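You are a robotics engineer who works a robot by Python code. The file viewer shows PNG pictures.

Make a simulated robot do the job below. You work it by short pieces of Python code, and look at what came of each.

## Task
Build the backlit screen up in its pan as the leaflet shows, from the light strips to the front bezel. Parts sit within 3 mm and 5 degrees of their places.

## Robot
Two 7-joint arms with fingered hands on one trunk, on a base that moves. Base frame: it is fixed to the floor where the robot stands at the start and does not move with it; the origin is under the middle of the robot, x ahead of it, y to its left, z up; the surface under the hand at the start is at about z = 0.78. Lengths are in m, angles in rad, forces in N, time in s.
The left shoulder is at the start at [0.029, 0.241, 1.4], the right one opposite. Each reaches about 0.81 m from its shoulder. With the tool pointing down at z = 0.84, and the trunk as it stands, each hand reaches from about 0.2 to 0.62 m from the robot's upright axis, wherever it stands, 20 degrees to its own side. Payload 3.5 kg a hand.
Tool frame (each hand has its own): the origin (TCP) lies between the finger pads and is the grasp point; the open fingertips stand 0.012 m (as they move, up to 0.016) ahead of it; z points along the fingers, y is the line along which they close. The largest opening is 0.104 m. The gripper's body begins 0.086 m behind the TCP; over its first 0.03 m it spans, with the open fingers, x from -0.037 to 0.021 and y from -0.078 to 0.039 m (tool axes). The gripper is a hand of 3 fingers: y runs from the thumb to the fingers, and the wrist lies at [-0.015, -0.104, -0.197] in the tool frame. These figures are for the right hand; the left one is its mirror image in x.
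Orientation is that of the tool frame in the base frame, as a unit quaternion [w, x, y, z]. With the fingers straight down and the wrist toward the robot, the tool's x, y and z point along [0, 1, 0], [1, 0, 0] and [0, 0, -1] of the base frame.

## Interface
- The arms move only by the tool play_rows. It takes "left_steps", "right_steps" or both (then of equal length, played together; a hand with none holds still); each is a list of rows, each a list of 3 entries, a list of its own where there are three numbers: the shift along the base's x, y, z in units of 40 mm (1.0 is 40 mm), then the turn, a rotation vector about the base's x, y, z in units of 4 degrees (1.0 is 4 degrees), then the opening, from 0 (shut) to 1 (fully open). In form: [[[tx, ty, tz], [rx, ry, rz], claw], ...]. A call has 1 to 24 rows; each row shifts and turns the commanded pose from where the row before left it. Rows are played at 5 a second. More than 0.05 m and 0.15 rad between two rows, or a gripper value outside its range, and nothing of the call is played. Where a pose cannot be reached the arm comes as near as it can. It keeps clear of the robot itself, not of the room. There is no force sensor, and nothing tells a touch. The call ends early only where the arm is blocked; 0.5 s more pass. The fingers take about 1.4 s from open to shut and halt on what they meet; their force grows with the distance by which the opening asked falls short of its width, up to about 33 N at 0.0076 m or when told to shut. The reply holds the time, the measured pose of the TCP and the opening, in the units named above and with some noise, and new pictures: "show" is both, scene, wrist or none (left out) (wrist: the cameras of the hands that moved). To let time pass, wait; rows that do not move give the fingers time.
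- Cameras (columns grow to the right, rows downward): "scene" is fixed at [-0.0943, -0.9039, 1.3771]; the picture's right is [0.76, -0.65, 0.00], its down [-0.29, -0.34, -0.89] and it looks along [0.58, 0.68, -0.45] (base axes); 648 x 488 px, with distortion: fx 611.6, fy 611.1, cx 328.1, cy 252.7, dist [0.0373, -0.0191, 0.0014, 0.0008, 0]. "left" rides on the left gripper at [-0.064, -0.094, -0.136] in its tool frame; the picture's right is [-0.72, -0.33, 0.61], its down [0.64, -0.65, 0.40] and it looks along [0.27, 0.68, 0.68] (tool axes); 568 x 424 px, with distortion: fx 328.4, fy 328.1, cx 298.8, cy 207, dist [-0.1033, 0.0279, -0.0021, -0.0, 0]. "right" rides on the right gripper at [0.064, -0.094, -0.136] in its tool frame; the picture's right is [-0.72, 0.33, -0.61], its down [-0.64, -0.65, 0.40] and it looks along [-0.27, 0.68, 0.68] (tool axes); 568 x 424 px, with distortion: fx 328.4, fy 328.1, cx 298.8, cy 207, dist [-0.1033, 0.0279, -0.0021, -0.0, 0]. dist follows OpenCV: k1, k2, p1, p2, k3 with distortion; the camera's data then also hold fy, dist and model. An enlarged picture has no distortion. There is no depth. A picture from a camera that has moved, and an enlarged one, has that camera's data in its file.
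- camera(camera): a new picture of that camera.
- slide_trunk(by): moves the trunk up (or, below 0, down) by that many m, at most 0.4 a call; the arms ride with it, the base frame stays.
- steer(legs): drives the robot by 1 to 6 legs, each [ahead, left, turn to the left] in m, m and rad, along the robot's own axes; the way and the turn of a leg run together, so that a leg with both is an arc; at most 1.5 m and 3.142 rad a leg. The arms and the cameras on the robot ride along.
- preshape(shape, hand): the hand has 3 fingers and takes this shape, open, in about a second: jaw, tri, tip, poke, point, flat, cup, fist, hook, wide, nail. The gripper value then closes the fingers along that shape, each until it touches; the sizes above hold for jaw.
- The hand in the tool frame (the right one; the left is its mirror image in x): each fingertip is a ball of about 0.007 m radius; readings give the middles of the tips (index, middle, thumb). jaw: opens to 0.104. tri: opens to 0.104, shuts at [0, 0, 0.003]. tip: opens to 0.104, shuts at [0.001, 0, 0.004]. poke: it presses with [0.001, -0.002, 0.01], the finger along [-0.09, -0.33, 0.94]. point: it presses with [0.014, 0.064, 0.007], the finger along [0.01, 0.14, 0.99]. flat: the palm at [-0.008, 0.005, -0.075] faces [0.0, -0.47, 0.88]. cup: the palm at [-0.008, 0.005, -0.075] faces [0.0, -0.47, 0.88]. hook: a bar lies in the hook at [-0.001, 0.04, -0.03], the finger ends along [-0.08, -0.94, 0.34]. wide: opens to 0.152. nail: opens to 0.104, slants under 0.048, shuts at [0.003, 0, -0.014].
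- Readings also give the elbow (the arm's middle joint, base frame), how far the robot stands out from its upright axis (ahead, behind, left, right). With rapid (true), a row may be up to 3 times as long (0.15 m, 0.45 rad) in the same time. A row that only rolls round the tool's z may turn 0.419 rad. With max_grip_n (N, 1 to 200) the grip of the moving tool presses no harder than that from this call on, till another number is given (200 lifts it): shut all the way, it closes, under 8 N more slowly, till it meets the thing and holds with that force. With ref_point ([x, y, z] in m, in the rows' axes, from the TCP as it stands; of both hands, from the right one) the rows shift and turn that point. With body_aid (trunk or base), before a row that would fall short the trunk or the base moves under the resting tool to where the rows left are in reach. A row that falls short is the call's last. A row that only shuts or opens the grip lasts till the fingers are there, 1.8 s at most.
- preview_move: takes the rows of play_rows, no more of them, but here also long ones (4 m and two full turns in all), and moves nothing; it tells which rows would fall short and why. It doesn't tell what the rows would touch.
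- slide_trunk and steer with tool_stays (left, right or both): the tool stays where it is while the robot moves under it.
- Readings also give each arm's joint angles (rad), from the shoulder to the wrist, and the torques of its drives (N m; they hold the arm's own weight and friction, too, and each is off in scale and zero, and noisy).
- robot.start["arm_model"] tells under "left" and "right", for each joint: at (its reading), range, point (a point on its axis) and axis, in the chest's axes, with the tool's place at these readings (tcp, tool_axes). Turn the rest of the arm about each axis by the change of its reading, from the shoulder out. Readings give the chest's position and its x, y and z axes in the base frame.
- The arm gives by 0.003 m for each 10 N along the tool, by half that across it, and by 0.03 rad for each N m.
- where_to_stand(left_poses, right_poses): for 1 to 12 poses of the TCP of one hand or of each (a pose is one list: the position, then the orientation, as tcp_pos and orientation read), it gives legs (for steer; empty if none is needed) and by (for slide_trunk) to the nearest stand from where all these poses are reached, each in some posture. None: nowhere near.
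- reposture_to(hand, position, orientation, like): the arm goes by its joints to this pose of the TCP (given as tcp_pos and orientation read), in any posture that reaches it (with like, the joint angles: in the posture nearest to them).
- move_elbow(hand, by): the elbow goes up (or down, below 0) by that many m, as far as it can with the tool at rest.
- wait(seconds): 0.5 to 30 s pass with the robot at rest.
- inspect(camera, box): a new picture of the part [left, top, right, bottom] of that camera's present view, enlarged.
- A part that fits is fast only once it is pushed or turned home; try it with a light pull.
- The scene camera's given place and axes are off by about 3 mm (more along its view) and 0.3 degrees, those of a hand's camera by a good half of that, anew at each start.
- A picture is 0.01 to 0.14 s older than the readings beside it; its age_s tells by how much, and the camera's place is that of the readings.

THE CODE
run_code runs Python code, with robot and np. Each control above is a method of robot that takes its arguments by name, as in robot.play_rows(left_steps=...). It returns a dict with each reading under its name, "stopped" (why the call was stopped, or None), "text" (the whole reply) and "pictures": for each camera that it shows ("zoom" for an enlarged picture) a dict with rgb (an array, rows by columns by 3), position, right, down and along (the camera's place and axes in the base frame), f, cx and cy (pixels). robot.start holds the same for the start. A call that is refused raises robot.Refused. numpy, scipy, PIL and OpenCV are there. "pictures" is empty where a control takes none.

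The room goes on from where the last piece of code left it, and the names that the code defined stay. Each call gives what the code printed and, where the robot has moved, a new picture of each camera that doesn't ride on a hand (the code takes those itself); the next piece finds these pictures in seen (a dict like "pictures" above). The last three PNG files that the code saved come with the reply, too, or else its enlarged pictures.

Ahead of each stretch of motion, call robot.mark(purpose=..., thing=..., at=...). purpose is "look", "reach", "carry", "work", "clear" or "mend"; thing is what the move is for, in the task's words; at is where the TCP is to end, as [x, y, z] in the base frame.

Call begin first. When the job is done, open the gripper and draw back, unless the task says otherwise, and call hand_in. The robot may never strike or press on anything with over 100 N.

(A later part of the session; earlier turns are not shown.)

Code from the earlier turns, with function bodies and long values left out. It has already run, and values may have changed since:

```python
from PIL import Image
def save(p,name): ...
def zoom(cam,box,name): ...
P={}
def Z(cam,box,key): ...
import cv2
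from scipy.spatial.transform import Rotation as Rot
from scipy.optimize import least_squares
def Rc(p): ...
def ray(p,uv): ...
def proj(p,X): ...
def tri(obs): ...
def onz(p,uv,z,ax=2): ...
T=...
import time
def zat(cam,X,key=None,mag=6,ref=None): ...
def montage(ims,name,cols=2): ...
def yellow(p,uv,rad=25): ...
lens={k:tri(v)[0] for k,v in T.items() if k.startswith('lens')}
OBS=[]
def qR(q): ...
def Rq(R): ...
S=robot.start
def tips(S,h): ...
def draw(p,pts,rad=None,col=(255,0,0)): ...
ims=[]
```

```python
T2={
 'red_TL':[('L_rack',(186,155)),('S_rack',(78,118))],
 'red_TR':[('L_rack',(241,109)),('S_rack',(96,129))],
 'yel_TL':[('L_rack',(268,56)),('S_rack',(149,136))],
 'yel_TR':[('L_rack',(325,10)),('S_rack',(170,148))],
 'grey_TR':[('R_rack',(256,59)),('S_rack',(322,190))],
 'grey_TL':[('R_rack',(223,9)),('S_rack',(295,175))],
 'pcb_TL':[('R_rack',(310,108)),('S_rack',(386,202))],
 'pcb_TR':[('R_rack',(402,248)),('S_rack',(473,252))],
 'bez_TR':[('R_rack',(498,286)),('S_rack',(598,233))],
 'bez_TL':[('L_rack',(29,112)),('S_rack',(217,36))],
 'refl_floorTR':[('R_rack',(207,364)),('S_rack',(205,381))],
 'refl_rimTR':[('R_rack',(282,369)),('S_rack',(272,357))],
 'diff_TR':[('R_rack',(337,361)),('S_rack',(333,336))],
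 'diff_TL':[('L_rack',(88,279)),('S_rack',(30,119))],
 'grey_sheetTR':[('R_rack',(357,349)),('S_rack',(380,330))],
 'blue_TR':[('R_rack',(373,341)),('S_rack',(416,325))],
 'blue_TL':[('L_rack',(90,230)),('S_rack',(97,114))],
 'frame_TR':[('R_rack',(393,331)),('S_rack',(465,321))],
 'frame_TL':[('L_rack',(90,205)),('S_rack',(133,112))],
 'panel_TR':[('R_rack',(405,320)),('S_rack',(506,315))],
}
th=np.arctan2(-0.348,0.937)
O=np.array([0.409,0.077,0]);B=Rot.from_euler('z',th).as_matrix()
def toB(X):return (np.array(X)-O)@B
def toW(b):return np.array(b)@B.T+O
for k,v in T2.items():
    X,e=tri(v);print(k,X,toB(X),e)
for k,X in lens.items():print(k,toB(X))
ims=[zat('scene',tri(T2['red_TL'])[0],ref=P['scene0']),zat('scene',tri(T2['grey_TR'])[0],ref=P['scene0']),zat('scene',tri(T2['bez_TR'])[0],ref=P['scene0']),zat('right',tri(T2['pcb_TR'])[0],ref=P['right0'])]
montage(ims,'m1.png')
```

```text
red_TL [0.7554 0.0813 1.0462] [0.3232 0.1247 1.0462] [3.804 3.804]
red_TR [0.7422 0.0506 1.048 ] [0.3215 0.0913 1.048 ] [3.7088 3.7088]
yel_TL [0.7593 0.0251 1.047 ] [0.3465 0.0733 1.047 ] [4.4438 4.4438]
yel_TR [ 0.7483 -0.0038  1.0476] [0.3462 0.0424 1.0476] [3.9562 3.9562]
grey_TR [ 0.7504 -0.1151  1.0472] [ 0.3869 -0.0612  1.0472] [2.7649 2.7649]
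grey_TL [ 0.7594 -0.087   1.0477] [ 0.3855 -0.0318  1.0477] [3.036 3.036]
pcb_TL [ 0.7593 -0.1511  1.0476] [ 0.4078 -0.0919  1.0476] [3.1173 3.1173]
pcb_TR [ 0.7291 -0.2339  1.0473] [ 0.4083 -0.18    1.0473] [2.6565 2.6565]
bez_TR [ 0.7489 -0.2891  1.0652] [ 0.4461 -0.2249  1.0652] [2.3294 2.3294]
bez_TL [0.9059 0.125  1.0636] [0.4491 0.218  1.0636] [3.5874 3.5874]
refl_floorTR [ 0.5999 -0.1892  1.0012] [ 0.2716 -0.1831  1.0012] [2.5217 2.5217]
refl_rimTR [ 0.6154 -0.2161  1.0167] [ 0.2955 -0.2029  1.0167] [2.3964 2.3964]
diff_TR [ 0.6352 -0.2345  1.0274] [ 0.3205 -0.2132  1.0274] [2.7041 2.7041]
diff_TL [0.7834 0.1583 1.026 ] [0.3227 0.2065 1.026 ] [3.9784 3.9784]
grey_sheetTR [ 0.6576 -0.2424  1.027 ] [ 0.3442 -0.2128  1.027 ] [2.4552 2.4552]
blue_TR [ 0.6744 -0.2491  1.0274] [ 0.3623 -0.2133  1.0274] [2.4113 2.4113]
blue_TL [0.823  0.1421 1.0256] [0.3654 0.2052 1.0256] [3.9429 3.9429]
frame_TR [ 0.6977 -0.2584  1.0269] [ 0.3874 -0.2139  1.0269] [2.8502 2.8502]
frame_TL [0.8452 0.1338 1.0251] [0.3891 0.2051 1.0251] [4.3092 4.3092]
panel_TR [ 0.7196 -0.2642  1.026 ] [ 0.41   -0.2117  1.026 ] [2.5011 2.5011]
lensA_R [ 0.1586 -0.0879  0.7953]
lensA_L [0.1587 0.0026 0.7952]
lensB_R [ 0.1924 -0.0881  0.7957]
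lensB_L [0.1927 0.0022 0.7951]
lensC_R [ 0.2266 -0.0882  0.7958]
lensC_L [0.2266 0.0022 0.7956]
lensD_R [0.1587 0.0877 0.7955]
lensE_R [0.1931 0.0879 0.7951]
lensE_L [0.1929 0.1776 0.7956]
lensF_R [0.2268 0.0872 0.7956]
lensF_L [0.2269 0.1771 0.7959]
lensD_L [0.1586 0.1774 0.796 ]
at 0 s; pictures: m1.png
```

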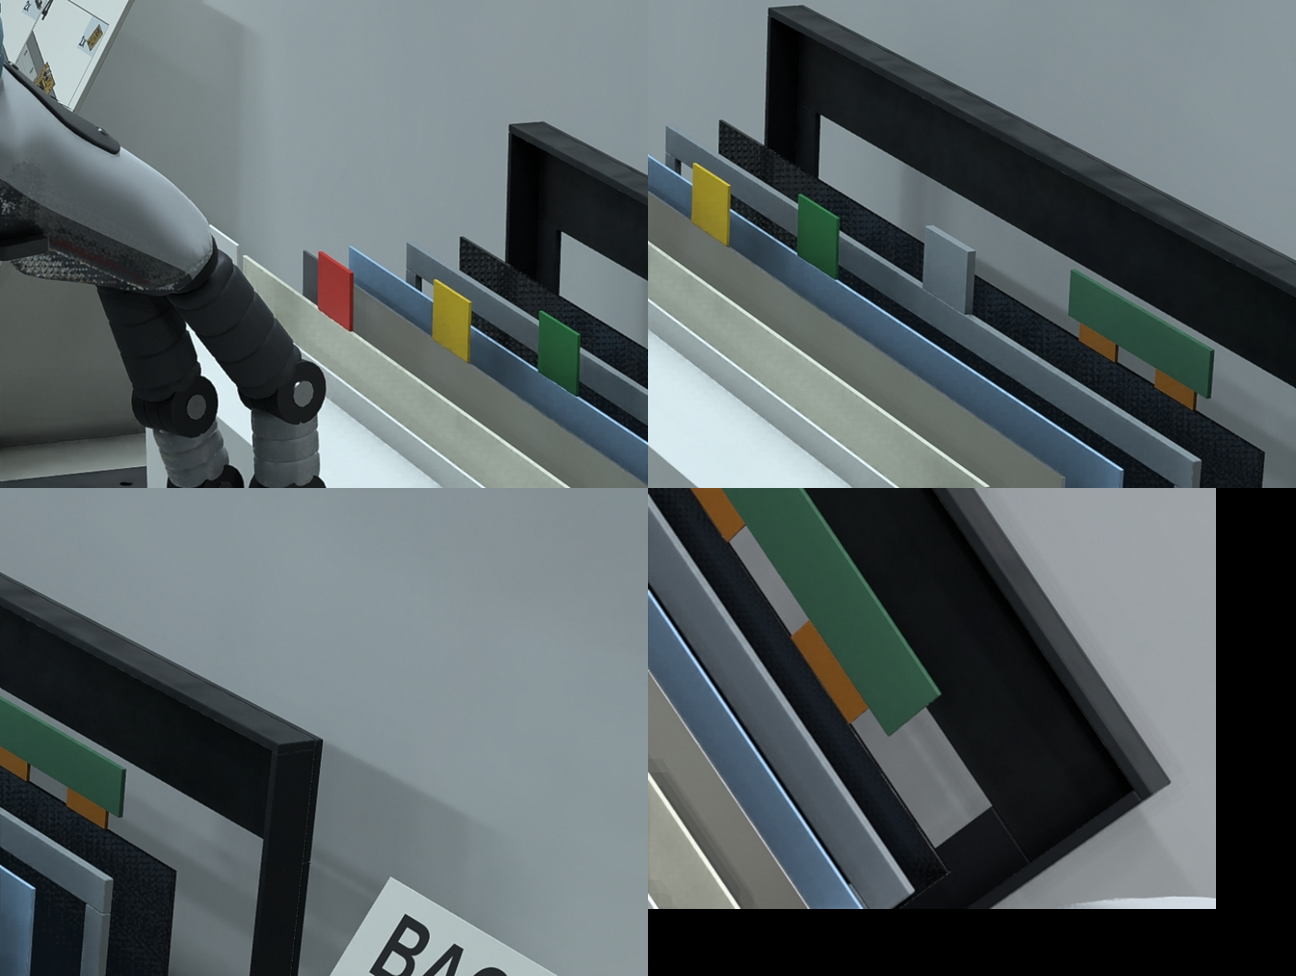

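```python
p=P['scene0']
for uv in [(125,485),(117,350),(110,280)]: print('edge',toB(onz(p,uv,0.775)))
print('robot',toB([0,0,0]),'Lsh',toB([0.029,0.241,1.4]),'Rsh',toB([0.029,-0.241,1.4]),'cam',toB(p['position']))
Z('scene',[0,200,200,488],'z1')
ims=[zat('scene',toW([-0.12,-0.2,0.80]),'S_cNR',ref=p),zat('scene',toW([0.12,-0.2,0.80]),'S_cFR',ref=p),zat('scene',toW([0.12,0.2,0.80]),'S_cFL',ref=p),zat('right',toW([0.12,-0.2,0.80]),'R_cFR',ref=P['right0'])]
montage(ims,'m1.png')
ims=[zat('left',toW([-0.12,0.2,0.80]),'L_cNL',ref=P['left0']),zat('left',toW([0.12,0.2,0.80]),'L_cFL',ref=P['left0']),zat('left',toW([0.0,0.0,0.78]),'L_mid',ref=P['left0']),zat('left',toW([0.3,0.16,1.03]),'L_tab',ref=P['left0'])]
montage(ims,'m2.png')
```

```text
edge [-0.1748 -0.4833  0.775 ]
edge [-0.1687 -0.1816  0.775 ]
edge [-0.1685  0.0739  0.775 ]
robot [-0.3566 -0.2146  0.    ] Lsh [-0.4133  0.0214  1.4   ] Rsh [-0.2455 -0.4304  1.4   ] cam [-0.1303 -1.0948  1.3771]
at 0 s; pictures: z1.png, m1.png, m2.png
```

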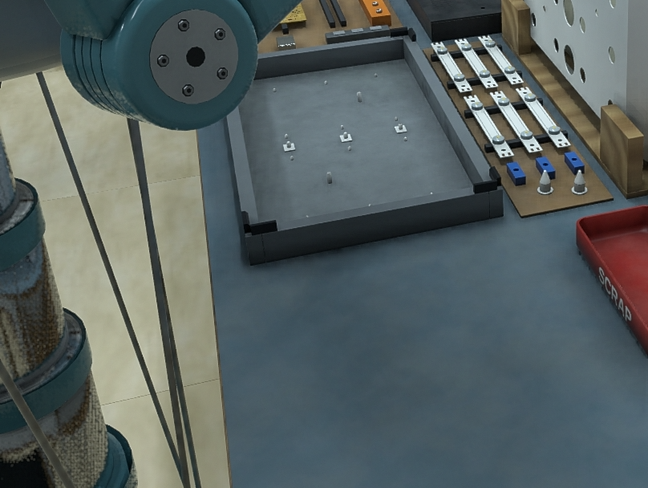

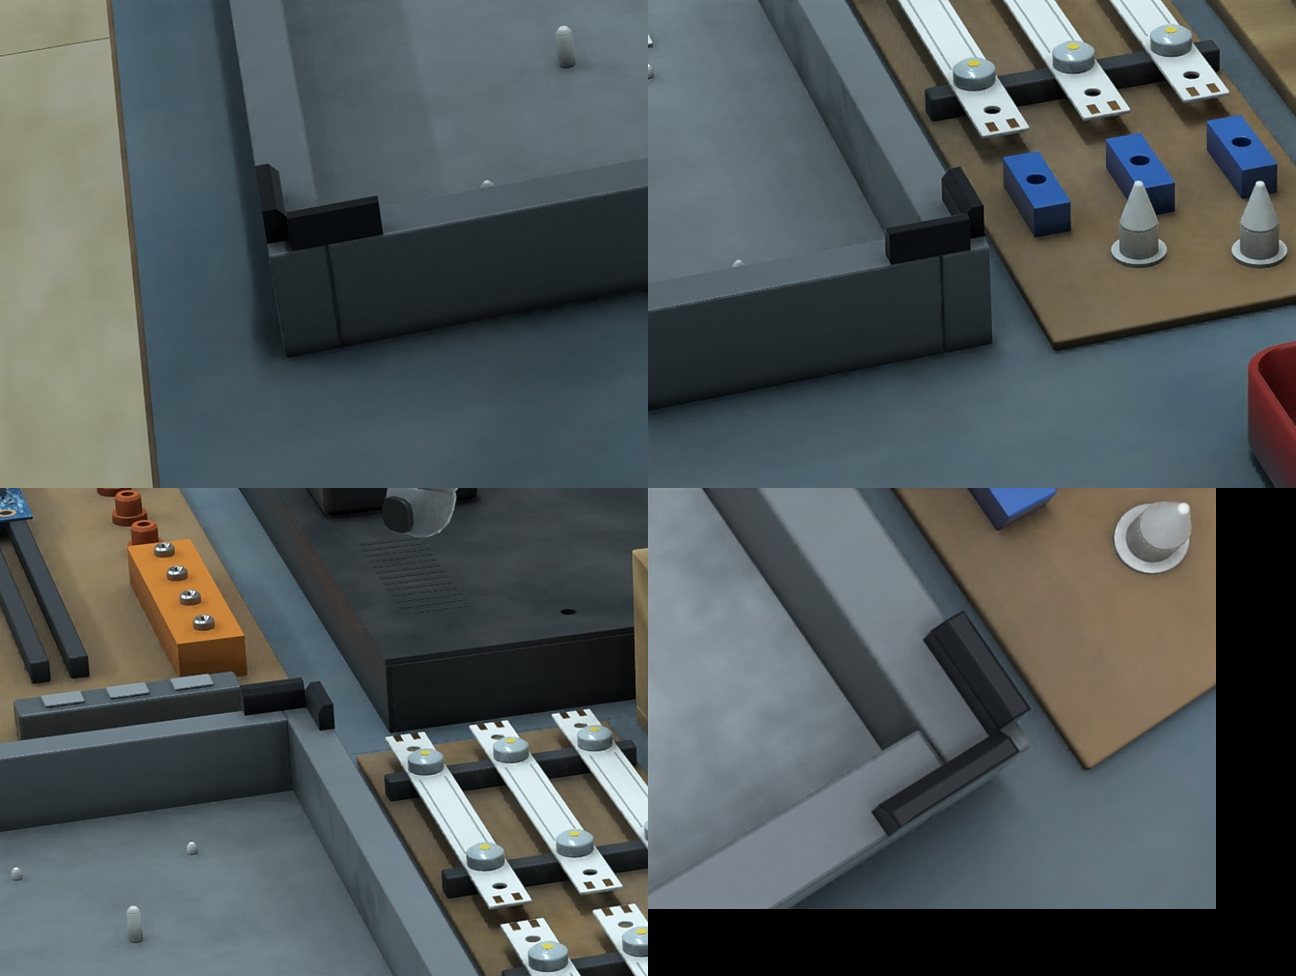

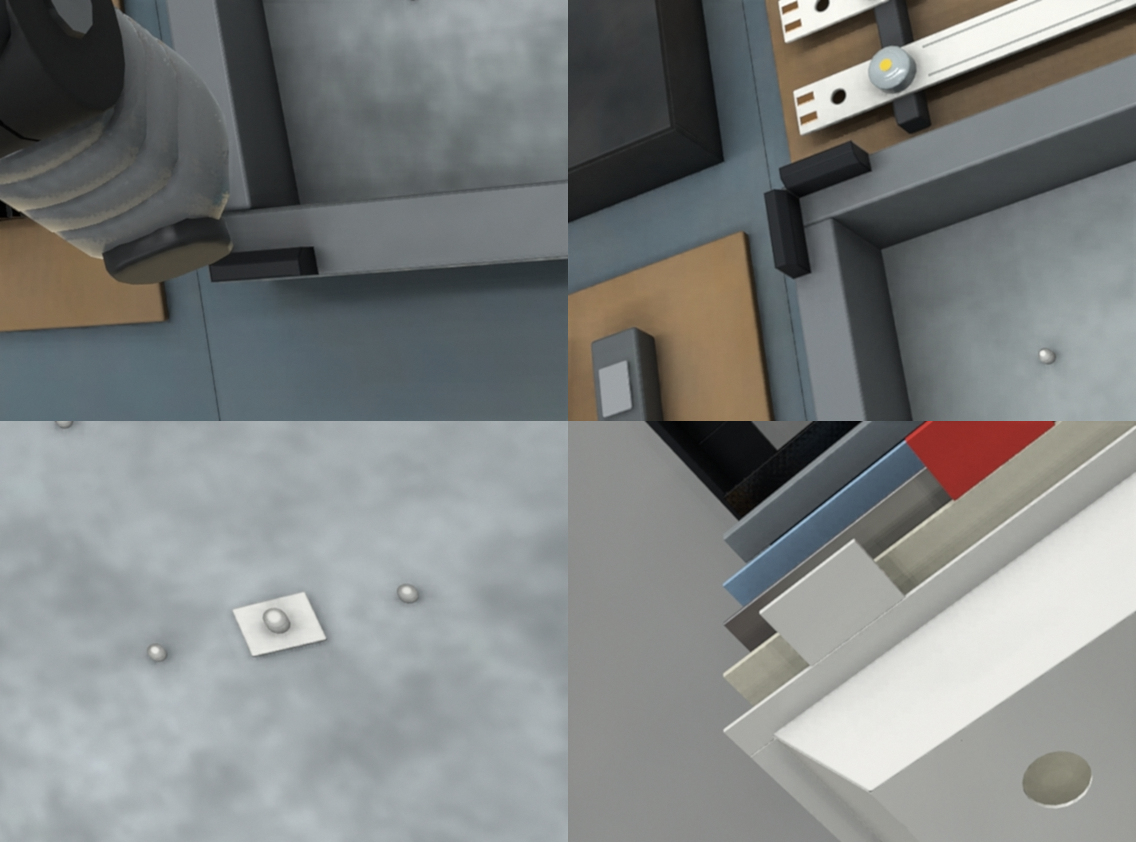

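```python
AM=robot.start['arm_model']
def fk(h,q,frames=False):
    m=AM[h];R=np.eye(3);t=np.zeros(3);pts=[];axs=[]
    for i in range(7):
        a=np.array(m['axis'][i]);a=a/np.linalg.norm(a);p=np.array(m['point'][i])
        pts.append(R@p+t);axs.append(R@a)
        Ri=Rot.from_rotvec(a*(q[i]-m['at'][i])).as_matrix()
        t=t+R@(p-Ri@p);R=R@Ri
    X=R@np.array(m['tcp'])+t;Rt=R@np.array(m['tool_axes']).T
    return (X,Rt,np.array(pts),np.array(axs)) if frames else (X,Rt)
def ik(h,X,Rt,q0,it=80,margin=0.03):
    rg=np.array(AM[h]['range']);lo,hi=rg[:,0]+margin,rg[:,1]-margin;q=np.clip(np.array(q0,float),lo,hi)
    for k in range(it):
        x,R,pts,axs=fk(h,q,True)
        e=np.r_[X-x,0.25*Rot.from_matrix(Rt@R.T).as_rotvec()]
        if np.linalg.norm(e)<2e-4:break
        J=np.r_[np.cross(axs,x-pts).T,0.25*axs.T]
        free=np.ones(7)
        for _ in range(2):
            Jf=J*free;dq=Jf.T@np.linalg.solve(Jf@Jf.T+1e-4*np.eye(6),e)
            free=free*~(((q<=lo+1e-9)&(dq<0))|((q>=hi-1e-9)&(dq>0)))
        n=np.abs(dq).max()
        if n>0.3:dq*=0.3/n
        q=np.clip(q+dq,lo,hi)
    return q,np.linalg.norm(e)
x,R,pts,axs=fk('left',AM['left']['at'],True)
print(np.linalg.norm(pts[3]-pts[1]),np.linalg.norm(pts[5]-pts[3]), (pts[5]-x)@R, axs[6]@R)
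print(np.linalg.norm(fk('left',[0,0,0,0.035,0,0,0],True)[2][5]-pts[1]))
DOWN=np.array([[0,1,0],[1,0,0],[0,0,-1.]]).T
def ori(pitch=0,roll=0,yaw=0):
    # in bench frame: roll about tool y, then pitch (0 down, 90 pointing +u), then yaw about z
    return B@Rot.from_euler('z',yaw,degrees=True).as_matrix()@Rot.from_euler('y',-pitch,degrees=True).as_matrix()@DOWN@Rot.from_euler('y',roll,degrees=True).as_matrix()
def pose(b,**k): return [float(a) for a in list(toW(b))+Rq(ori(**k))]
small=[pose([0.227,0.132,0.79]),pose([0.227,-0.043,0.79]),pose([0.22,-0.18,0.79]),pose([-0.065,0.085,0.785]),pose([-0.065,-0.085,0.785])]
pick=[pose([0.298,0.16,1.038]),pose([0.41,-0.136,1.038]),pose([0.44,0,1.05])]
place=[pose([-0.135,0.16,0.81],pitch=70),pose([-0.135,-0.136,0.815],pitch=70),pose([-0.135,0,0.815],pitch=70)]
for name,ps in [('small',small),('pick',pick),('place',place),('pp',pick+place),('all',small+pick+place)]:
    for h in ['left','right']:
        r=robot.where_to_stand(**{h+'_poses':ps});print(name,h,r['text'] if isinstance(r,dict) else r)
```

```text
0.30300240923134586 0.2799623367526424 [ 0.0151 -0.1045 -0.1973] [-0.     -0.6019 -0.7986]
0.5810454570180653
small left legs: [[0.0, 0.0, -0.524]]
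by: -0.2
small right legs: [[0.15, 0.3, 0.0], [0.0, 0.0, 0.262]]
by: -0.1
pick left legs: [[0.075, 0.0, 0.0], [0.0, 0.0, -1.047]]
by: 0.0
pick right legs: [[0.15, 0.15, 0.0], [0.0, 0.0, 0.262]]
by: -0.2
place left legs: [[-0.075, 0.0, 0.0]]
by: -0.2
place right legs: [[-0.075, 0.3, 0.0]]
by: -0.3
pp left legs: [[0.075, -0.075, 0.0], [0.0, 0.0, -0.524]]
by: -0.2
pp right legs: None
by: None
all left legs: None
by: None
all right legs: None
by: None
at 0 s; pictures: scene
```

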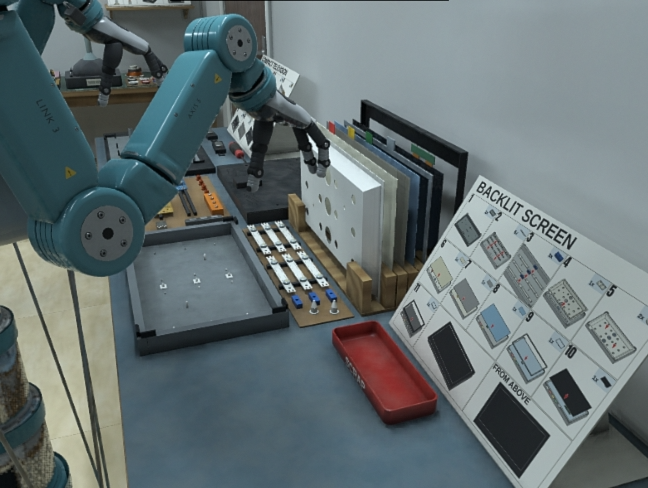

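```python
def chest(ub,vb,psi,z):
    Rz=B@Rot.from_euler('z',psi,degrees=True).as_matrix()
    return toW([ub,vb,0])+Rz@np.array([0.007,0,z]),Rz@Rot.from_euler('y',0.0242).as_matrix()
rng=np.random.default_rng(0)
def best(h,C,X,Rt,n=8):
    c,Rch=C;rg=np.array(AM[h]['range']);bst=None
    for k in range(n):
        q0=np.array([0.3,0.5,0,1.6,0,-0.8,0])+rng.normal(size=7)*[0.7,0.4,0.7,0.4,0.9,0.7,0.9]
        q,e=ik(h,(X-c)@Rch,Rch.T@Rt,q0,it=40)
        if e>1e-3:continue
        pts=fk(h,q,True)[2]
        seg=np.array([pts[3]+(pts[5]-pts[3])*t for t in np.linspace(0,1,5)])
        d=np.linalg.norm(seg[:,:2],axis=1).min()
        m=np.minimum(q-rg[:,0],rg[:,1]-q).min()
        sc=min(m,(d-0.15)*5)
        if bst is None or sc>bst[0]:bst=(sc,q,d)
    return bst
def ev(st,ps):
    C=chest(*st);o=[]
    for p in ps:
        b=best('left',C,np.array(p[:3]),qR(p[3:]));o.append(b[0] if b else -9)
    return np.round(o,2)
t=time.time()
for st in [(-0.357,-0.215,-30),(-0.34,-0.30,-30),(-0.34,-0.34,-20),(-0.34,-0.3,-45)]:
    for z in [1.35,1.25,1.17]:
        print(st,z,ev(st+(z,),small),ev(st+(z,),pick),ev(st+(z,),place),round(time.time()-t))
```

```text
(-0.357, -0.215, -30) 1.35 [1.09 1.2  0.55 0.6  0.44] [0.92 0.86 0.73] [-9 -9 -9] 1
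(-0.357, -0.215, -30) 1.25 [0.94 0.81 0.81 0.21 0.16] [0.59 0.71 0.73] [ 0.26 -0.29  0.24] 1
(-0.357, -0.215, -30) 1.17 [ 0.77  0.6   0.55 -9.   -9.  ] [0.54 0.49 0.65] [ 0.12 -0.28  0.07] 3
(-0.34, -0.3, -30) 1.35 [0.89 1.16 1.06 0.28 0.55] [0.86 0.79 0.79] [-9 -9 -9] 3
(-0.34, -0.3, -30) 1.25 [0.73 0.78 0.74 0.09 0.14] [0.68 0.57 0.66] [0.22 0.14 0.14] 4
(-0.34, -0.3, -30) 1.17 [ 0.73  0.57  0.53  0.13 -9.  ] [0.77 0.58 0.57] [0.23 0.14 0.03] 5
(-0.34, -0.34, -20) 1.35 [0.5  1.13 0.82 0.47 0.38] [ 1.    0.84 -9.  ] [-9.    0.16 -9.  ] 5
(-0.34, -0.34, -20) 1.25 [1.12 0.94 0.87 0.31 0.17] [ 0.86  0.75 -9.  ] [0.29 0.27 0.25] 6
(-0.34, -0.34, -20) 1.17 [ 1.01  0.73  0.66  0.25 -9.  ] [ 0.67  0.56 -9.  ] [0.37 0.29 0.11] 7
(-0.34, -0.3, -45) 1.35 [0.84 0.72 0.91 0.1  0.56] [0.48 1.06 0.97] [-9 -9 -9] 8
(-0.34, -0.3, -45) 1.25 [0.76 0.54 0.57 0.04 0.06] [0.5  0.85 0.75] [-9.    0.13  0.18] 8
(-0.34, -0.3, -45) 1.17 [ 0.51  0.46  0.35  0.12 -9.  ] [0.38 0.74 0.85] [ 0.18  0.05 -9.  ] 9
at 0 s; pictures: none, as the robot has not moved
```

```python
def meta(p): return {a:b for a,b in p.items() if a!='rgb'}
def blob(p,uv,rad=22,dark=True,chan=None):
    im=p['rgb'].astype(float);g=im.mean(2) if chan is None else im[...,chan]
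    u,v=int(round(uv[0])),int(round(uv[1]));H,W=g.shape
    if not(rad<u<W-rad and rad<v<H-rad):return None
    s=g[v-rad:v+rad+1,u-rad:u+rad+1]
    if not dark:s=255-s
    sm=cv2.GaussianBlur(s,(0,0),1.5);yy,xx=np.mgrid[-rad:rad+1,-rad:rad+1]
    k=np.unravel_index((sm+1.5*np.hypot(xx,yy)).argmin(),s.shape)
    bg=np.percentile(s,70);lo=sm[k];thr=bg-0.3*(bg-lo)
    n,lab=cv2.connectedComponents((s<thr).astype(np.uint8));m=lab==lab[k]
    if m[0].any() or m[-1].any() or m[:,0].any() or m[:,-1].any():return None
    return np.array([u+xx[m].mean(),v+yy[m].mean()])
def crop(p,uv,r=30,s=4,marks=()):
    im=cv2.getRectSubPix(p['rgb'],(2*r+1,2*r+1),(float(round(uv[0])),float(round(uv[1]))))
    im=cv2.resize(im,None,fx=s,fy=s,interpolation=cv2.INTER_CUBIC)
    for m in marks:
        if m is None: continue
        c=(np.array(m)-np.round(uv)+r+0.5)*s-0.5
        cv2.drawMarker(im,(int(round(c[0])),int(round(c[1]))),(255,0,0),cv2.MARKER_CROSS,9,1)
    return im
# reflector holes and lens dots -> bundle
MOUNT={}
def fix(p,par=None):
    par=par if par is not None else MOUNT
    c=p.get('cam');q=dict(p)
    if c in par:
        R=Rc(p).T;q['position']=np.array(p['position'])+R@par[c][:3]
        R2=R@Rot.from_rotvec(par[c][3:]).as_matrix();q['right'],q['down'],q['along']=R2.T
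    return q
Z('scene',[295,160,385,275],'z1');Z('left',[300,0,568,160],'z2');Z('right',[90,0,290,200],'z3')
```

```text
at 0 s; pictures: z1.png, z2.png, z3.png
```

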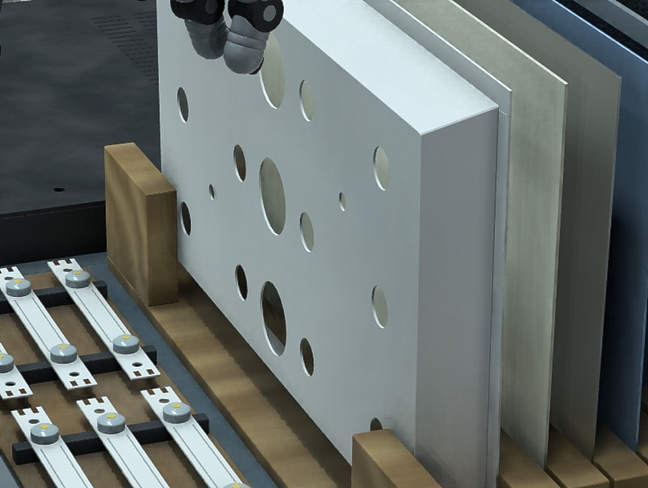

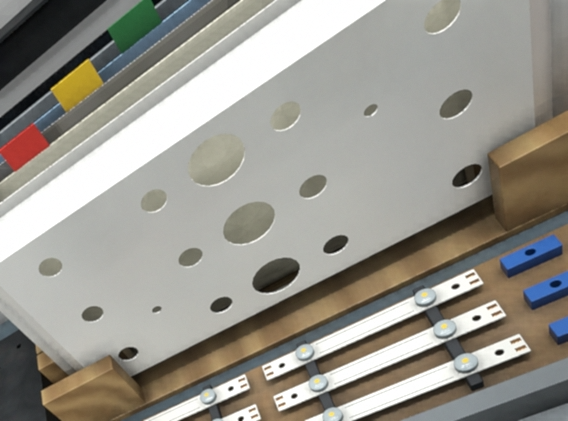

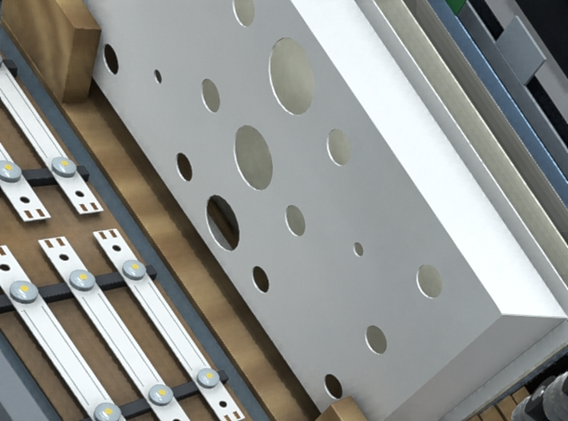

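```python
for k in P:
    if 'cam' not in P[k]: P[k]['cam']={'S':'scene','L':'left','R':'right','s':'scene','l':'left','r':'right'}.get(k[0])
P['z1']['cam']='scene';P['z2']['cam']='left';P['z3']['cam']='right'
def tri2(obs,par=None):
    return tri([(fix(P[p] if isinstance(p,str) else p,par),uv) for p,uv in obs])
def ba(OB,extra=None,verbose=True,x0=None):
    names=sorted({o[0] for o in OB});names=[n for n in names if sum(o[0]==n for o in OB)>=2]
    cams=['scene','left','right']
    X0=[tri2([(o[1],o[2]) for o in OB if o[0]==n])[0] for n in names]
    sig={'scene':[.003,.003,.005,.005,.005,.005],'left':[.0017,.0017,.003,.003,.003,.003],'right':[.0017,.0017,.003,.003,.003,.003]}
    ob=[o for o in OB if o[0] in names];idx=np.array([names.index(o[0]) for o in ob])
    ci=np.array([cams.index(o[1]['cam']) for o in ob])
    pos=np.array([o[1]['position'] for o in ob]);RR=np.array([Rc(o[1]) for o in ob])
    dn=np.array([Rc(o[1])@ray(o[1],o[2])[1] for o in ob]);w=np.array([o[3] if len(o)>3 else 0.0003 for o in ob])
    def f(x):
        par=x[:18].reshape(3,6);X=x[18:].reshape(-1,3)
        c=np.einsum('nij,nj->ni',RR,X[idx]-pos)-par[ci,:3]
        Rm=Rot.from_rotvec(par[:,3:]).as_matrix()
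        c=np.einsum('nji,nj->ni',Rm[ci],c)
        r=np.cross(c,dn)/w[:,None]
        o=[r.ravel()]+[par[i]/sig[k] for i,k in enumerate(cams)]
        if extra:o.append(extra(dict(zip(names,X)),dict(zip(cams,par))))
        return np.concatenate(o)
    s=least_squares(f,np.r_[np.zeros(18),np.ravel(X0)],loss='soft_l1',f_scale=2,x_scale=1e-3)
    par=dict(zip(cams,s.x[:18].reshape(3,6)));X=dict(zip(names,s.x[18:].reshape(-1,3)))
    r=np.linalg.norm(s.fun[:3*len(ob)].reshape(-1,3),axis=1)*w*1000
    if verbose:
        print('rms mm',np.sqrt((r**2).mean()),[(ob[i][0],ob[i][1]['cam'],round(r[i],2)) for i in np.argsort(-r)[:5]])
        for k in cams:print(k,par[k]*1000)
    return par,X,s
H={'hTR':[('z1',(381,168)),('z2',(442,13)),('z3',(429,281))],
'hMR':[('z1',(380,306)),('z2',(456,104)),('z3',(376,339))],
'pR':[('z1',(342,201)),('z2',(371,110)),('z3',(358,249))],
'pL':[('z1',(212,191)),('z2',(157,310)),('z3',(158,76))],
'hT2':[('z1',(307,100)),('z2',(286,115)),('z3',(339,147))],
'hM2':[('z1',(307,231)),('z2',(313,186)),('z3',(295,220))],
'hB2':[('z1',(307,356)),('z2',(336,244)),('z3',(261,279))],
'hM1':[('z1',(240,162)),('z2',(190,257)),('z3',(211,95))],
'hB1':[('z1',(241,282)),('z2',(221,305)),('z3',(184,166))],
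'hBL':[('z1',(186,218)),('z2',(128,354)),('z3',(111,58))]}
OB=list(OBS)
for k,v in H.items():
    for p,uv in v:OB.append((k,meta(P[p]),uv,0.0005))
for k,v in T2.items():
    for p,uv in v:OB.append((k,meta(P[p]),uv,0.0008))
for k in ['pin_far','pin_mid','pin_near']:
    for p,uv in T[k]:OB.append((k,meta(P[p]),uv,0.001))
def ex(X,par):
    z=np.array([X[k][2] for k in X if k.startswith('lens')]);return (z-z.mean())/0.0001
par,X,s=ba(OB,ex);MOUNT=par
for k in X:print(k,toB(X[k]))
```

```text
rms mm 0.2331989142770543 [('hTR', 'left', np.float64(0.71)), ('bez_TL', 'scene', np.float64(0.63)), ('bez_TL', 'left', np.float64(0.61)), ('pL', 'left', np.float64(0.52)), ('yel_TL', 'scene', np.float64(0.51))]
scene [ 0.8063 -0.4464 -0.701   3.8355  2.8613 -2.9077]
left [ 1.3931  0.797  -0.6681  0.6786  0.4301  0.7878]
right [ 0.3055 -1.4332 -0.3546  0.7227 -2.5139  2.2251]
bez_TL [0.452  0.2176 1.066 ]
bez_TR [ 0.4505 -0.223   1.0671]
blue_TL [0.3679 0.2046 1.0278]
blue_TR [ 0.3661 -0.2113  1.029 ]
diff_TL [0.325  0.206  1.0281]
diff_TR [ 0.3241 -0.2113  1.0291]
frame_TL [0.3916 0.2045 1.0274]
frame_TR [ 0.3914 -0.2119  1.0285]
grey_TL [ 0.3907 -0.0277  1.0494]
grey_TR [ 0.3919 -0.0576  1.0489]
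grey_sheetTR [ 0.348  -0.2108  1.0287]
hB1 [0.2766 0.0445 0.8429]
hB2 [ 0.2763 -0.0502  0.8434]
hBL [0.2772 0.1348 0.8427]
hM1 [0.2761 0.0443 0.9082]
hM2 [ 0.2756 -0.0499  0.9082]
hMR [ 0.2755 -0.1398  0.908 ]
hT2 [ 0.2749 -0.0503  0.9733]
hTR [ 0.2746 -0.14    0.9734]
lensA_L [0.159  0.0026 0.8006]
lensA_R [ 0.1588 -0.0875  0.8006]
lensB_L [0.193  0.0024 0.8006]
lensB_R [ 0.1928 -0.0876  0.8006]
lensC_L [0.227  0.0023 0.8006]
lensC_R [ 0.2269 -0.0877  0.8006]
lensD_L [0.1594 0.1778 0.8006]
lensD_R [0.1592 0.0877 0.8006]
lensE_L [0.1934 0.1776 0.8006]
lensE_R [0.1932 0.0875 0.8006]
lensF_L [0.2274 0.1775 0.8006]
lensF_R [0.2272 0.0874 0.8006]
pL [0.2764 0.0894 0.8753]
pR [ 0.2749 -0.0949  0.9406]
panel_TR [ 0.4141 -0.2096  1.0277]
pcb_TL [ 0.4127 -0.0887  1.0494]
pcb_TR [ 0.4127 -0.1777  1.049 ]
pin_far [ 0.0629 -0.0022  0.7889]
pin_mid [-0.0021 -0.0026  0.7894]
pin_near [-0.0672 -0.0022  0.7897]
red_TL [0.3254 0.1239 1.0483]
red_TR [0.3236 0.0904 1.0502]
refl_floorTR [ 0.2748 -0.181   1.0028]
refl_rimTR [ 0.2989 -0.2009  1.0183]
yel_TL [0.3486 0.0724 1.0492]
yel_TR [0.3482 0.0413 1.0498]
at 0 s; pictures: none, as the robot has not moved
```

```python
O=toW([-0.0021,-0.0026,0]);th=th-0.0024;B=Rot.from_euler('z',th).as_matrix()
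for k in ['lensA_R','lensD_L','lensF_L','pin_far','pin_near']:print(k,toB(X[k]))
def look(cam,b,mag=6,key=None):
    p=zat(cam,toW(b),mag=mag,key=key);return p
def pb(p,b): return proj(fix(p),toW(b))
def zb(p,uv,z,ax=2):
    if isinstance(p,str):p=P[p]
    o,d=ray(fix(p),uv);o=toB(o);d=d@B;return o+d*(z-o[ax])/d[ax]
def trib(obs):
    X,e=tri2(obs);return toB(X),e
def grid(p,b,r=40,s=4,marks=None,step=10):
    uv=pb(p,b) if len(b)==3 else np.array(b,float)
    im=crop(p,uv,r,s,marks if marks is not None else [uv]).copy();c=np.round(uv).astype(int)
    for a in range(-r,r+1):
        t=int((a+r+0.5)*s)
        if (c[0]+a)%step==0:
            cv2.line(im,(t,0),(t,5),(0,255,0),1)
            if (c[0]+a)%(2*step)==0:cv2.putText(im,str(c[0]+a),(t-12,16),0,0.38,(0,255,0),1)
        if (c[1]+a)%step==0:
            cv2.line(im,(0,t),(5,t),(0,255,0),1)
            if (c[1]+a)%(2*step)==0:cv2.putText(im,str(c[1]+a),(6,t+4),0,0.38,(0,255,0),1)
    return im
ims=[]
pins={'mid':[0,0,0.7894],'midL':[0,0.0275,0.786],'midR':[0,-0.0275,0.786],'farL':[0.065,0.155,0.786],'nearL':[-0.065,0.155,0.786],'postL':[0.0325,0.092,0.795]}
for k,b in pins.items():
    for cam in ['scene','left']:
        p=look(cam,b,key='pin_'+k+cam);ims.append(grid(p,b))
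montage(ims,'m1.png',4)
```

```text
lensA_R [ 0.1611 -0.0845  0.8006]
lensD_L [0.1611 0.1807 0.8006]
lensF_L [0.2291 0.1806 0.8006]
pin_far [0.065  0.0005 0.7889]
pin_near [-0.0651  0.0002  0.7897]
at 0 s; pictures: m1.png
```

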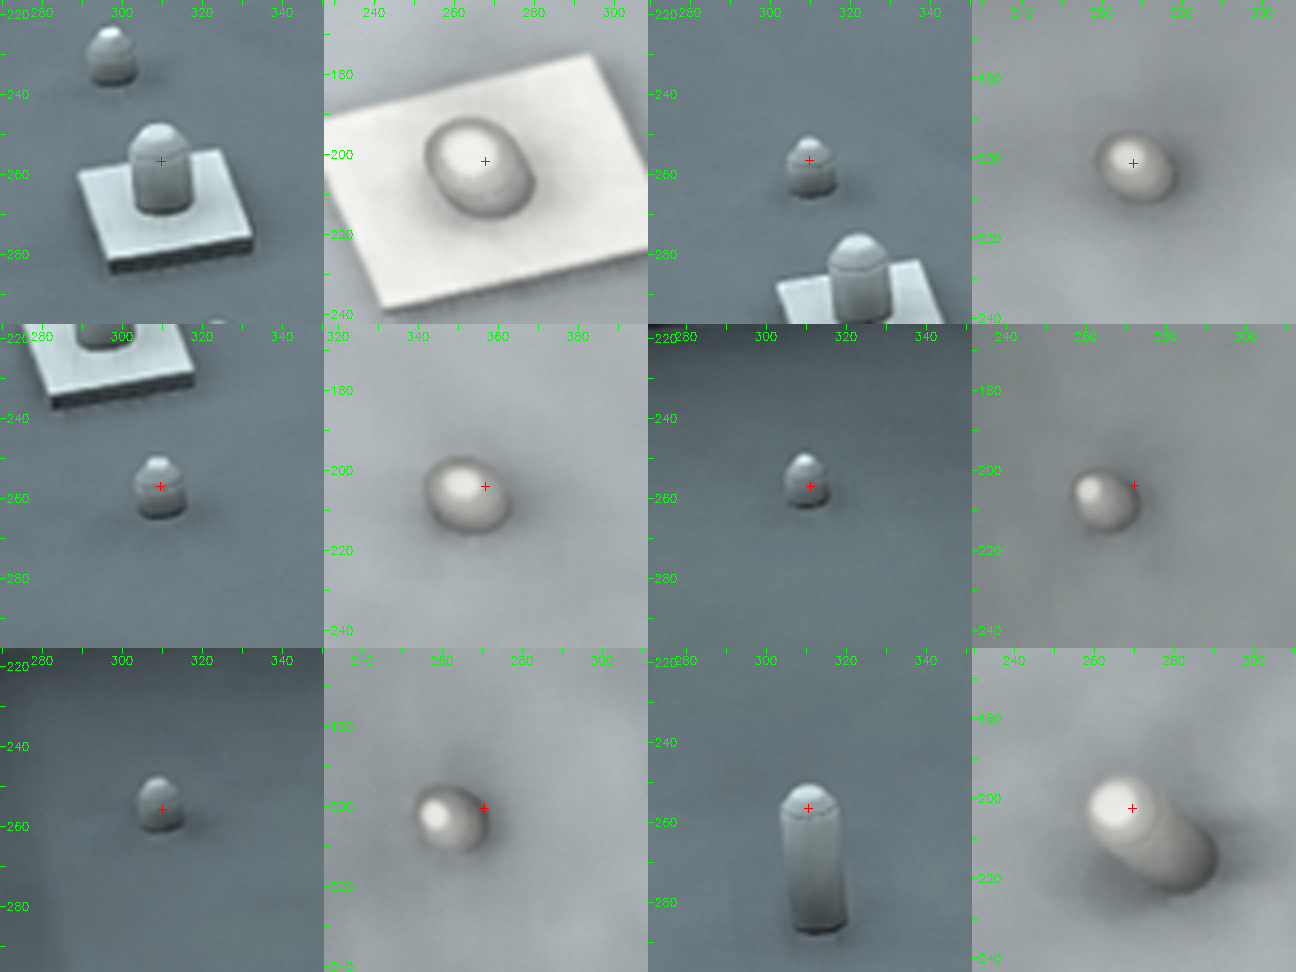

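```python
PT={'mid':((309,249.5),(263.5,199.5)),'midL':((310,252.2),(266.3,199)),'midR':((309,251.5),(351,203.5)),'farL':((309,250.5),(260.5,205)),'nearL':((309,250.5),(258,202.5)),'postL':((310,253),(266,201.5))}
for k,(a,b) in PT.items():
    print(k,*trib([('pin_'+k+'scene',a),('pin_'+k+'left',b)]));OB+=[('pt'+k,meta(P['pin_'+k+'scene']),a,0.0004),('pt'+k,meta(P['pin_'+k+'left']),b,0.0004)]
print('pad corner',*trib([('pin_midscene',(289,259.5)),('L_mid',(253,656-421))]),*trib([('pin_midscene',(324,254)),('L_mid',(233,610-421))]),*trib([('pin_midscene',(332,276)),('L_mid',(304,592-421))]),*trib([('pin_midscene',(297,281.5)),('L_mid',(326,639-421))]))
print('pin base',zb('pin_midLscene',(310.5,262.5),0.0275,1), 'dia',12.5/3662*1.25,15/3662*1.25)
for nm,u,v in [('A',0.161,-0.0395),('C',0.229,-0.0395),('E',0.195,0.1355)]:
    for e in [-1,1]:
        o=[]
        for cam in ['scene','left','right']:
            b=[u,v+e*0.064,0.7945];p=look(cam,b);uv=blob(p,pb(p,b),30)
            if uv is not None:o.append((p,uv))
        if len(o)>1:print(nm,e,len(o),*trib(o))
ims=[]
for cam in ['scene','left','right']:
    p=look(cam,[0.161,-0.115,0.7945],key='se'+cam);ims.append(grid(p,[0.161,-0.11,0.7945],r=75,s=3))
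for cam in ['scene','left','right']:
    p=look(cam,[0.161,-0.15,0.793],key='br'+cam);ims.append(grid(p,[0.161,-0.15,0.793],r=75,s=3))
montage(ims,'m1.png',3)
```

```text
mid [-0.      0.0005  0.792 ] [0.0452 0.0452]
midL [0.0001 0.0274 0.7878] [0.0413 0.0413]
midR [-0.     -0.0265  0.7876] [0.0087 0.0087]
farL [0.0648 0.1577 0.7877] [0.1575 0.1575]
nearL [-0.0651  0.1581  0.7869] [0.0119 0.0119]
postL [0.0324 0.0924 0.7965] [0.1113 0.1113]
pad corner [-0.0061  0.0082  0.7853] [0.0602 0.0602] [0.0056 0.0082 0.7852] [0.0426 0.0426] [ 0.0057 -0.0073  0.7849] [0.0792 0.0792] [-0.006  -0.0074  0.785 ] [0.0612 0.0612]
pin base [-0.0001  0.0275  0.7839] dia 0.004266794101583834 0.005120152921900601
A -1 3 [ 0.161  -0.1046  0.794 ] [0.0642 0.0666 0.0814]
A 1 2 [0.161  0.0255 0.7939] [0.0281 0.0281]
C -1 3 [ 0.2291 -0.1045  0.7938] [0.0589 0.0731 0.0514]
C 1 2 [0.2291 0.0256 0.7937] [0.0202 0.0202]
E -1 2 [0.1951 0.0706 0.7938] [0.0418 0.0418]
E 1 2 [0.1951 0.2007 0.7938] [0.1048 0.1048]
at 0 s; pictures: m1.png
```

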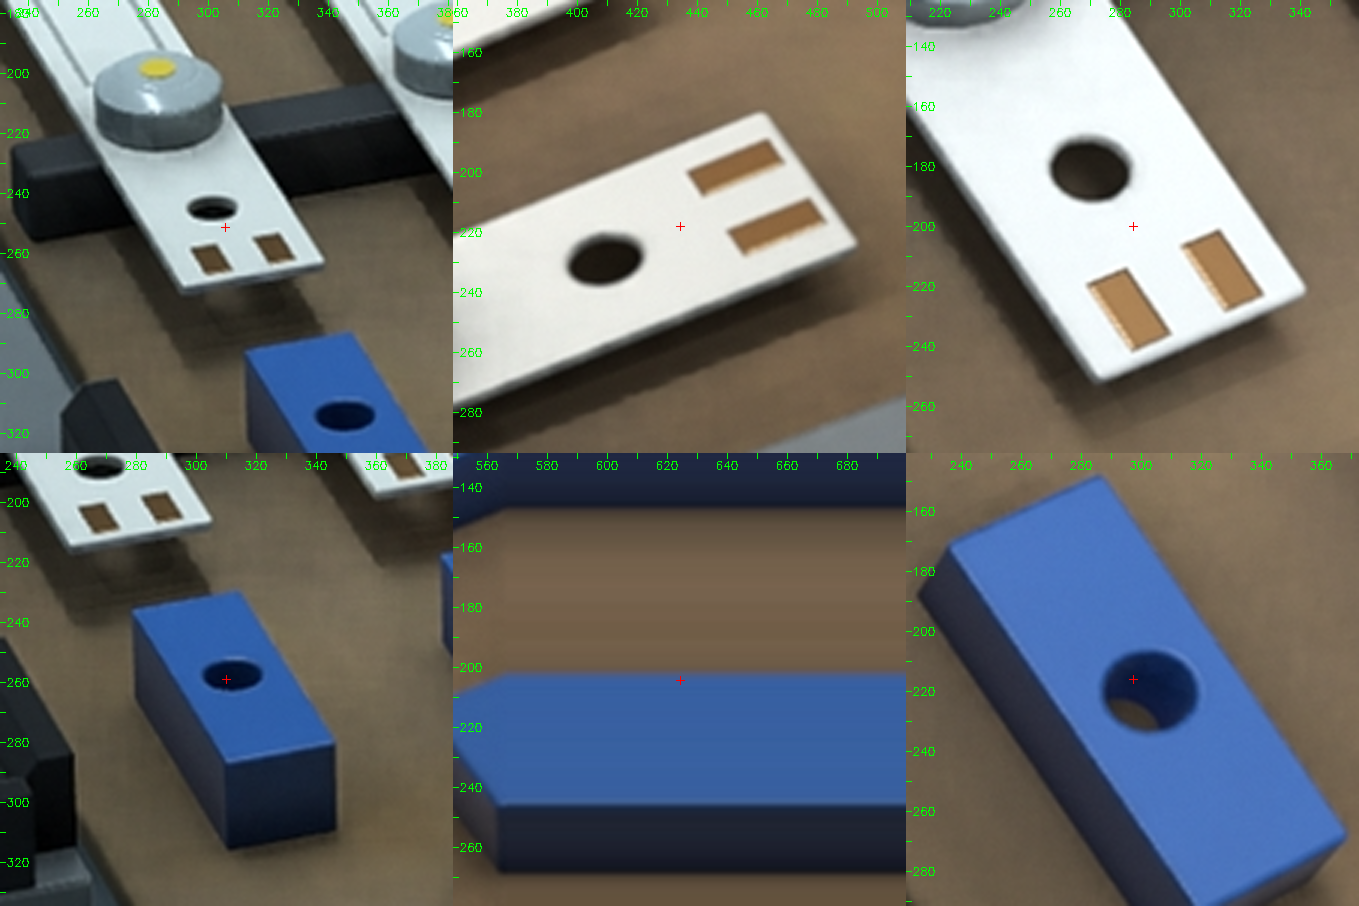

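```python
print('strip corners',trib([('sescene',(291,272)),('seright',(273,251))]),trib([('sescene',(338.5,263.5)),('seright',(342,221.5)),('seleft',(461.5,179.5))]))
print('hole dia',zb('seright',(256.5,180),0.794),zb('seright',(284,182),0.794))
print('bridge',trib([('brscene',(279,235.5)),('brright',(236.5,170))]),trib([('brscene',(314.5,230)),('brright',(286.5,148))]),trib([('brscene',(346,280)),('brright',(369,267))]),trib([('brscene',(312,257.5)),('brright',(303,220))]))
print('bridge bottom',zb('brscene',(310.5,316),-0.165,1),zb('brscene',(310,286.5),-0.165,1),'hole',zb('brscene',(302,257.5),0.7935),zb('brscene',(322,257.5),0.7935))
for u in [0.161,0.195,0.229]:
    o=[]
    for cam in ['scene','right']:
        b=[u,-0.1495,0.7935];p=look(cam,b);uv=blob(p,pb(p,b),26,chan=2)
        if uv is not None:o.append((p,uv))
    if len(o)>1:print(u,*trib(o))
c=lambda k,uv,off:(k,(uv[0]-off[0],uv[1]-off[1]))
print('post1 tip',trib([c('S_cFR',(1138.5,183),(648,0)),c('R_cFR',(1184,508),(648,488))]))
print('pan outer FR',trib([c('S_cFR',(989,245),(648,0)),c('R_cFR',(1029,746),(648,488))]))
print('pan inner FR',trib([c('S_cFR',(921,224),(648,0)),c('R_cFR',(919,731),(648,488))]))
print('board',trib([c('S_cFR',(1055,345),(648,0)),c('R_cFR',(1087,768),(648,488))]))
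print('pan inner FL top',trib([c('S_cFL',(286,713),(0,488)),c('L_cFL',(833,219),(568,0))]),'bottom',trib([c('S_cFL',(293,790),(0,488)),c('L_cFL',(882,247),(568,0))]))
ims=[]
for cam in ['scene','right']:
    b=[0.178,-0.192,0.795];p=look(cam,b,key='po'+cam);ims.append(grid(p,b,r=75,s=3))
b=[0.212,-0.192,0.795];p=look('right',b,key='po2right');ims.append(grid(p,b,r=75,s=3))
for cam in ['scene','right']:
    b=[0.118,-0.205,0.815];p=look(cam,b,key='g'+cam);ims.append(grid(p,b,r=75,s=3))
b=[-0.118,-0.205,0.815];p=look('scene',b,key='g2scene');ims.append(grid(p,b,r=75,s=3))
montage(ims,'m1.png',3)
```

```text
strip corners (array([ 0.1532, -0.1194,  0.7937]), array([0.0948, 0.0948])) (array([ 0.169 , -0.1193,  0.7937]), array([0.0943, 0.0766, 0.1645]))
hole dia [ 0.1587 -0.1033  0.794 ] [ 0.1633 -0.106   0.794 ]
bridge (array([ 0.1554, -0.1353,  0.7945]), array([0.0003, 0.0003])) (array([ 0.167 , -0.1354,  0.7942]), array([0.104, 0.104])) (array([ 0.167 , -0.1677,  0.7943]), array([0.0304, 0.0304])) (array([ 0.161 , -0.1516,  0.7945]), array([0.053, 0.053]))
bridge bottom [ 0.1561 -0.165   0.782 ] [ 0.1562 -0.165   0.7926] hole [ 0.1587 -0.149   0.7935] [ 0.1645 -0.1511  0.7935]
0.161 [ 0.1611 -0.1517  0.7945] [0.0615 0.0615]
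0.195 [ 0.195  -0.1517  0.7945] [0.0958 0.0958]
0.229 [ 0.229  -0.1516  0.7944] [0.0379 0.0379]
post1 tip (array([ 0.1826, -0.1873,  0.8086]), array([0.0408, 0.0408]))
pan outer FR (array([ 0.127 , -0.2146,  0.814 ]), array([0.3618, 0.3618]))
pan inner FR (array([ 0.111 , -0.2005,  0.8166]), array([0.1556, 0.1556]))
board (array([ 0.1436, -0.2244,  0.7819]), array([0.142, 0.142]))
pan inner FL top (array([0.111 , 0.1993, 0.8162]), array([0.9253, 0.9253])) bottom (array([0.1127, 0.2   , 0.7837]), array([0.1755, 0.1755]))
at 0 s; pictures: m1.png
```

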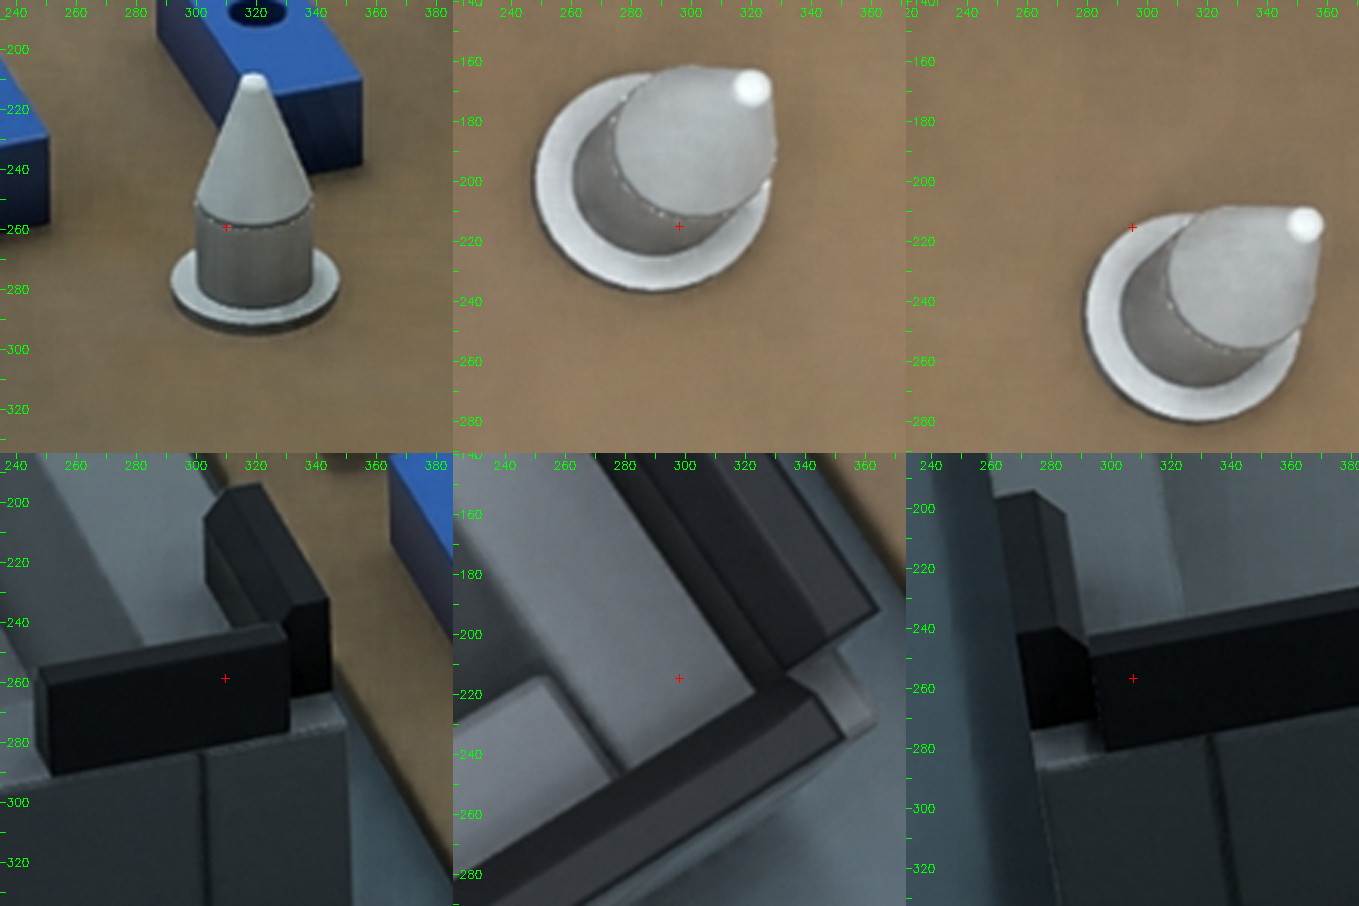

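```python
print('far guide top outer',trib([('gscene',(343.5,232)),('gright',(365,191.5))]))
print('far guide top inner',trib([('gscene',(332,234)),('gright',(348,201.5))]))
print('far guide chamfer low',trib([('gscene',(325,241)),('gright',(334,213))]))
print('side guide top outer',trib([('gscene',(330,246)),('gright',(353.5,234))]))
print('pan corner',trib([('gscene',(349,273)),('gright',(363,229))]))
print('guide foot inner corner',zb('gright',(323,219),0.8145))
print('near guide',zb('g2scene',(268.5,241),-0.2105,1),zb('g2scene',(282,239.5),-0.2105,1),zb('g2scene',(292,246.5),-0.2105,1),zb('g2scene',(273,274),-0.2105,1),zb('g2scene',(275,286),-0.2155,1))
print('pan bottom',zb('S_cNR',(287,356),-0.2155,1),zb('S_cFR',(991-648,344),-0.2155,1))
print('post1',trib([('poscene',(319,210)),('poright',(320.5,169))]),'post2',zb('po2right',(353,214.5),0.8086))
print('post cyl',zb('poscene',(300,251),-0.1873,1),zb('poscene',(339,251),-0.1873,1),zb('poscene',(292,277),-0.1873,1),zb('poscene',(347.5,277),-0.1873,1))
print('table edge',zb('S_cNR',(112,30),0.78),zb('S_cNR',(158,480),0.78))
print(toB([0,0,0]),np.degrees(th))
for k in ['blue_TL','blue_TR','diff_TL','diff_TR','bez_TL','bez_TR','pL','pR','hM1','hM2']:print(k,toB(X[k]))
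```

```text
far guide top outer (array([ 0.1274, -0.2086,  0.8243]), array([0.0961, 0.0961]))
far guide top inner (array([ 0.1239, -0.2085,  0.8243]), array([0.051, 0.051]))
far guide chamfer low (array([ 0.1214, -0.2089,  0.8225]), array([0.1596, 0.1596]))
side guide top outer (array([ 0.1215, -0.2146,  0.8242]), array([0.0371, 0.0371]))
pan corner (array([ 0.1268, -0.2144,  0.8137]), array([0.1855, 0.1855]))
guide foot inner corner [ 0.1214 -0.2084  0.8145]
near guide [-0.1273 -0.2105  0.8257] [-0.1239 -0.2105  0.8254] [-0.1216 -0.2105  0.8227] [-0.1275 -0.2105  0.8152] [-0.1275 -0.2155  0.8145]
pan bottom [-0.127  -0.2155  0.7813] [ 0.1268 -0.2155  0.7806]
post1 (array([ 0.1825, -0.1872,  0.8087]), array([0.1295, 0.1295])) post2 [ 0.2169 -0.1998  0.8086]
post cyl [ 0.1764 -0.1873  0.7956] [ 0.1889 -0.1873  0.793 ] [ 0.1737 -0.1873  0.7869] [ 0.1916 -0.1873  0.7832]
table edge [-0.1637 -0.0162  0.78  ] [-0.1632 -0.2582  0.78  ]
[-0.354  -0.2128  0.    ] -20.512409786843637
blue_TL [0.3695 0.2081 1.0278]
blue_TR [ 0.3687 -0.2078  1.029 ]
diff_TL [0.3266 0.2094 1.0281]
diff_TR [ 0.3267 -0.2079  1.0291]
bez_TL [0.4536 0.2213 1.066 ]
bez_TR [ 0.4531 -0.2193  1.0671]
pL [0.2782 0.0926 0.8753]
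pR [ 0.2772 -0.0917  0.9406]
hM1 [0.2781 0.0476 0.9082]
hM2 [ 0.2778 -0.0466  0.9082]
at 0 s; pictures: none, as the robot has not moved
```

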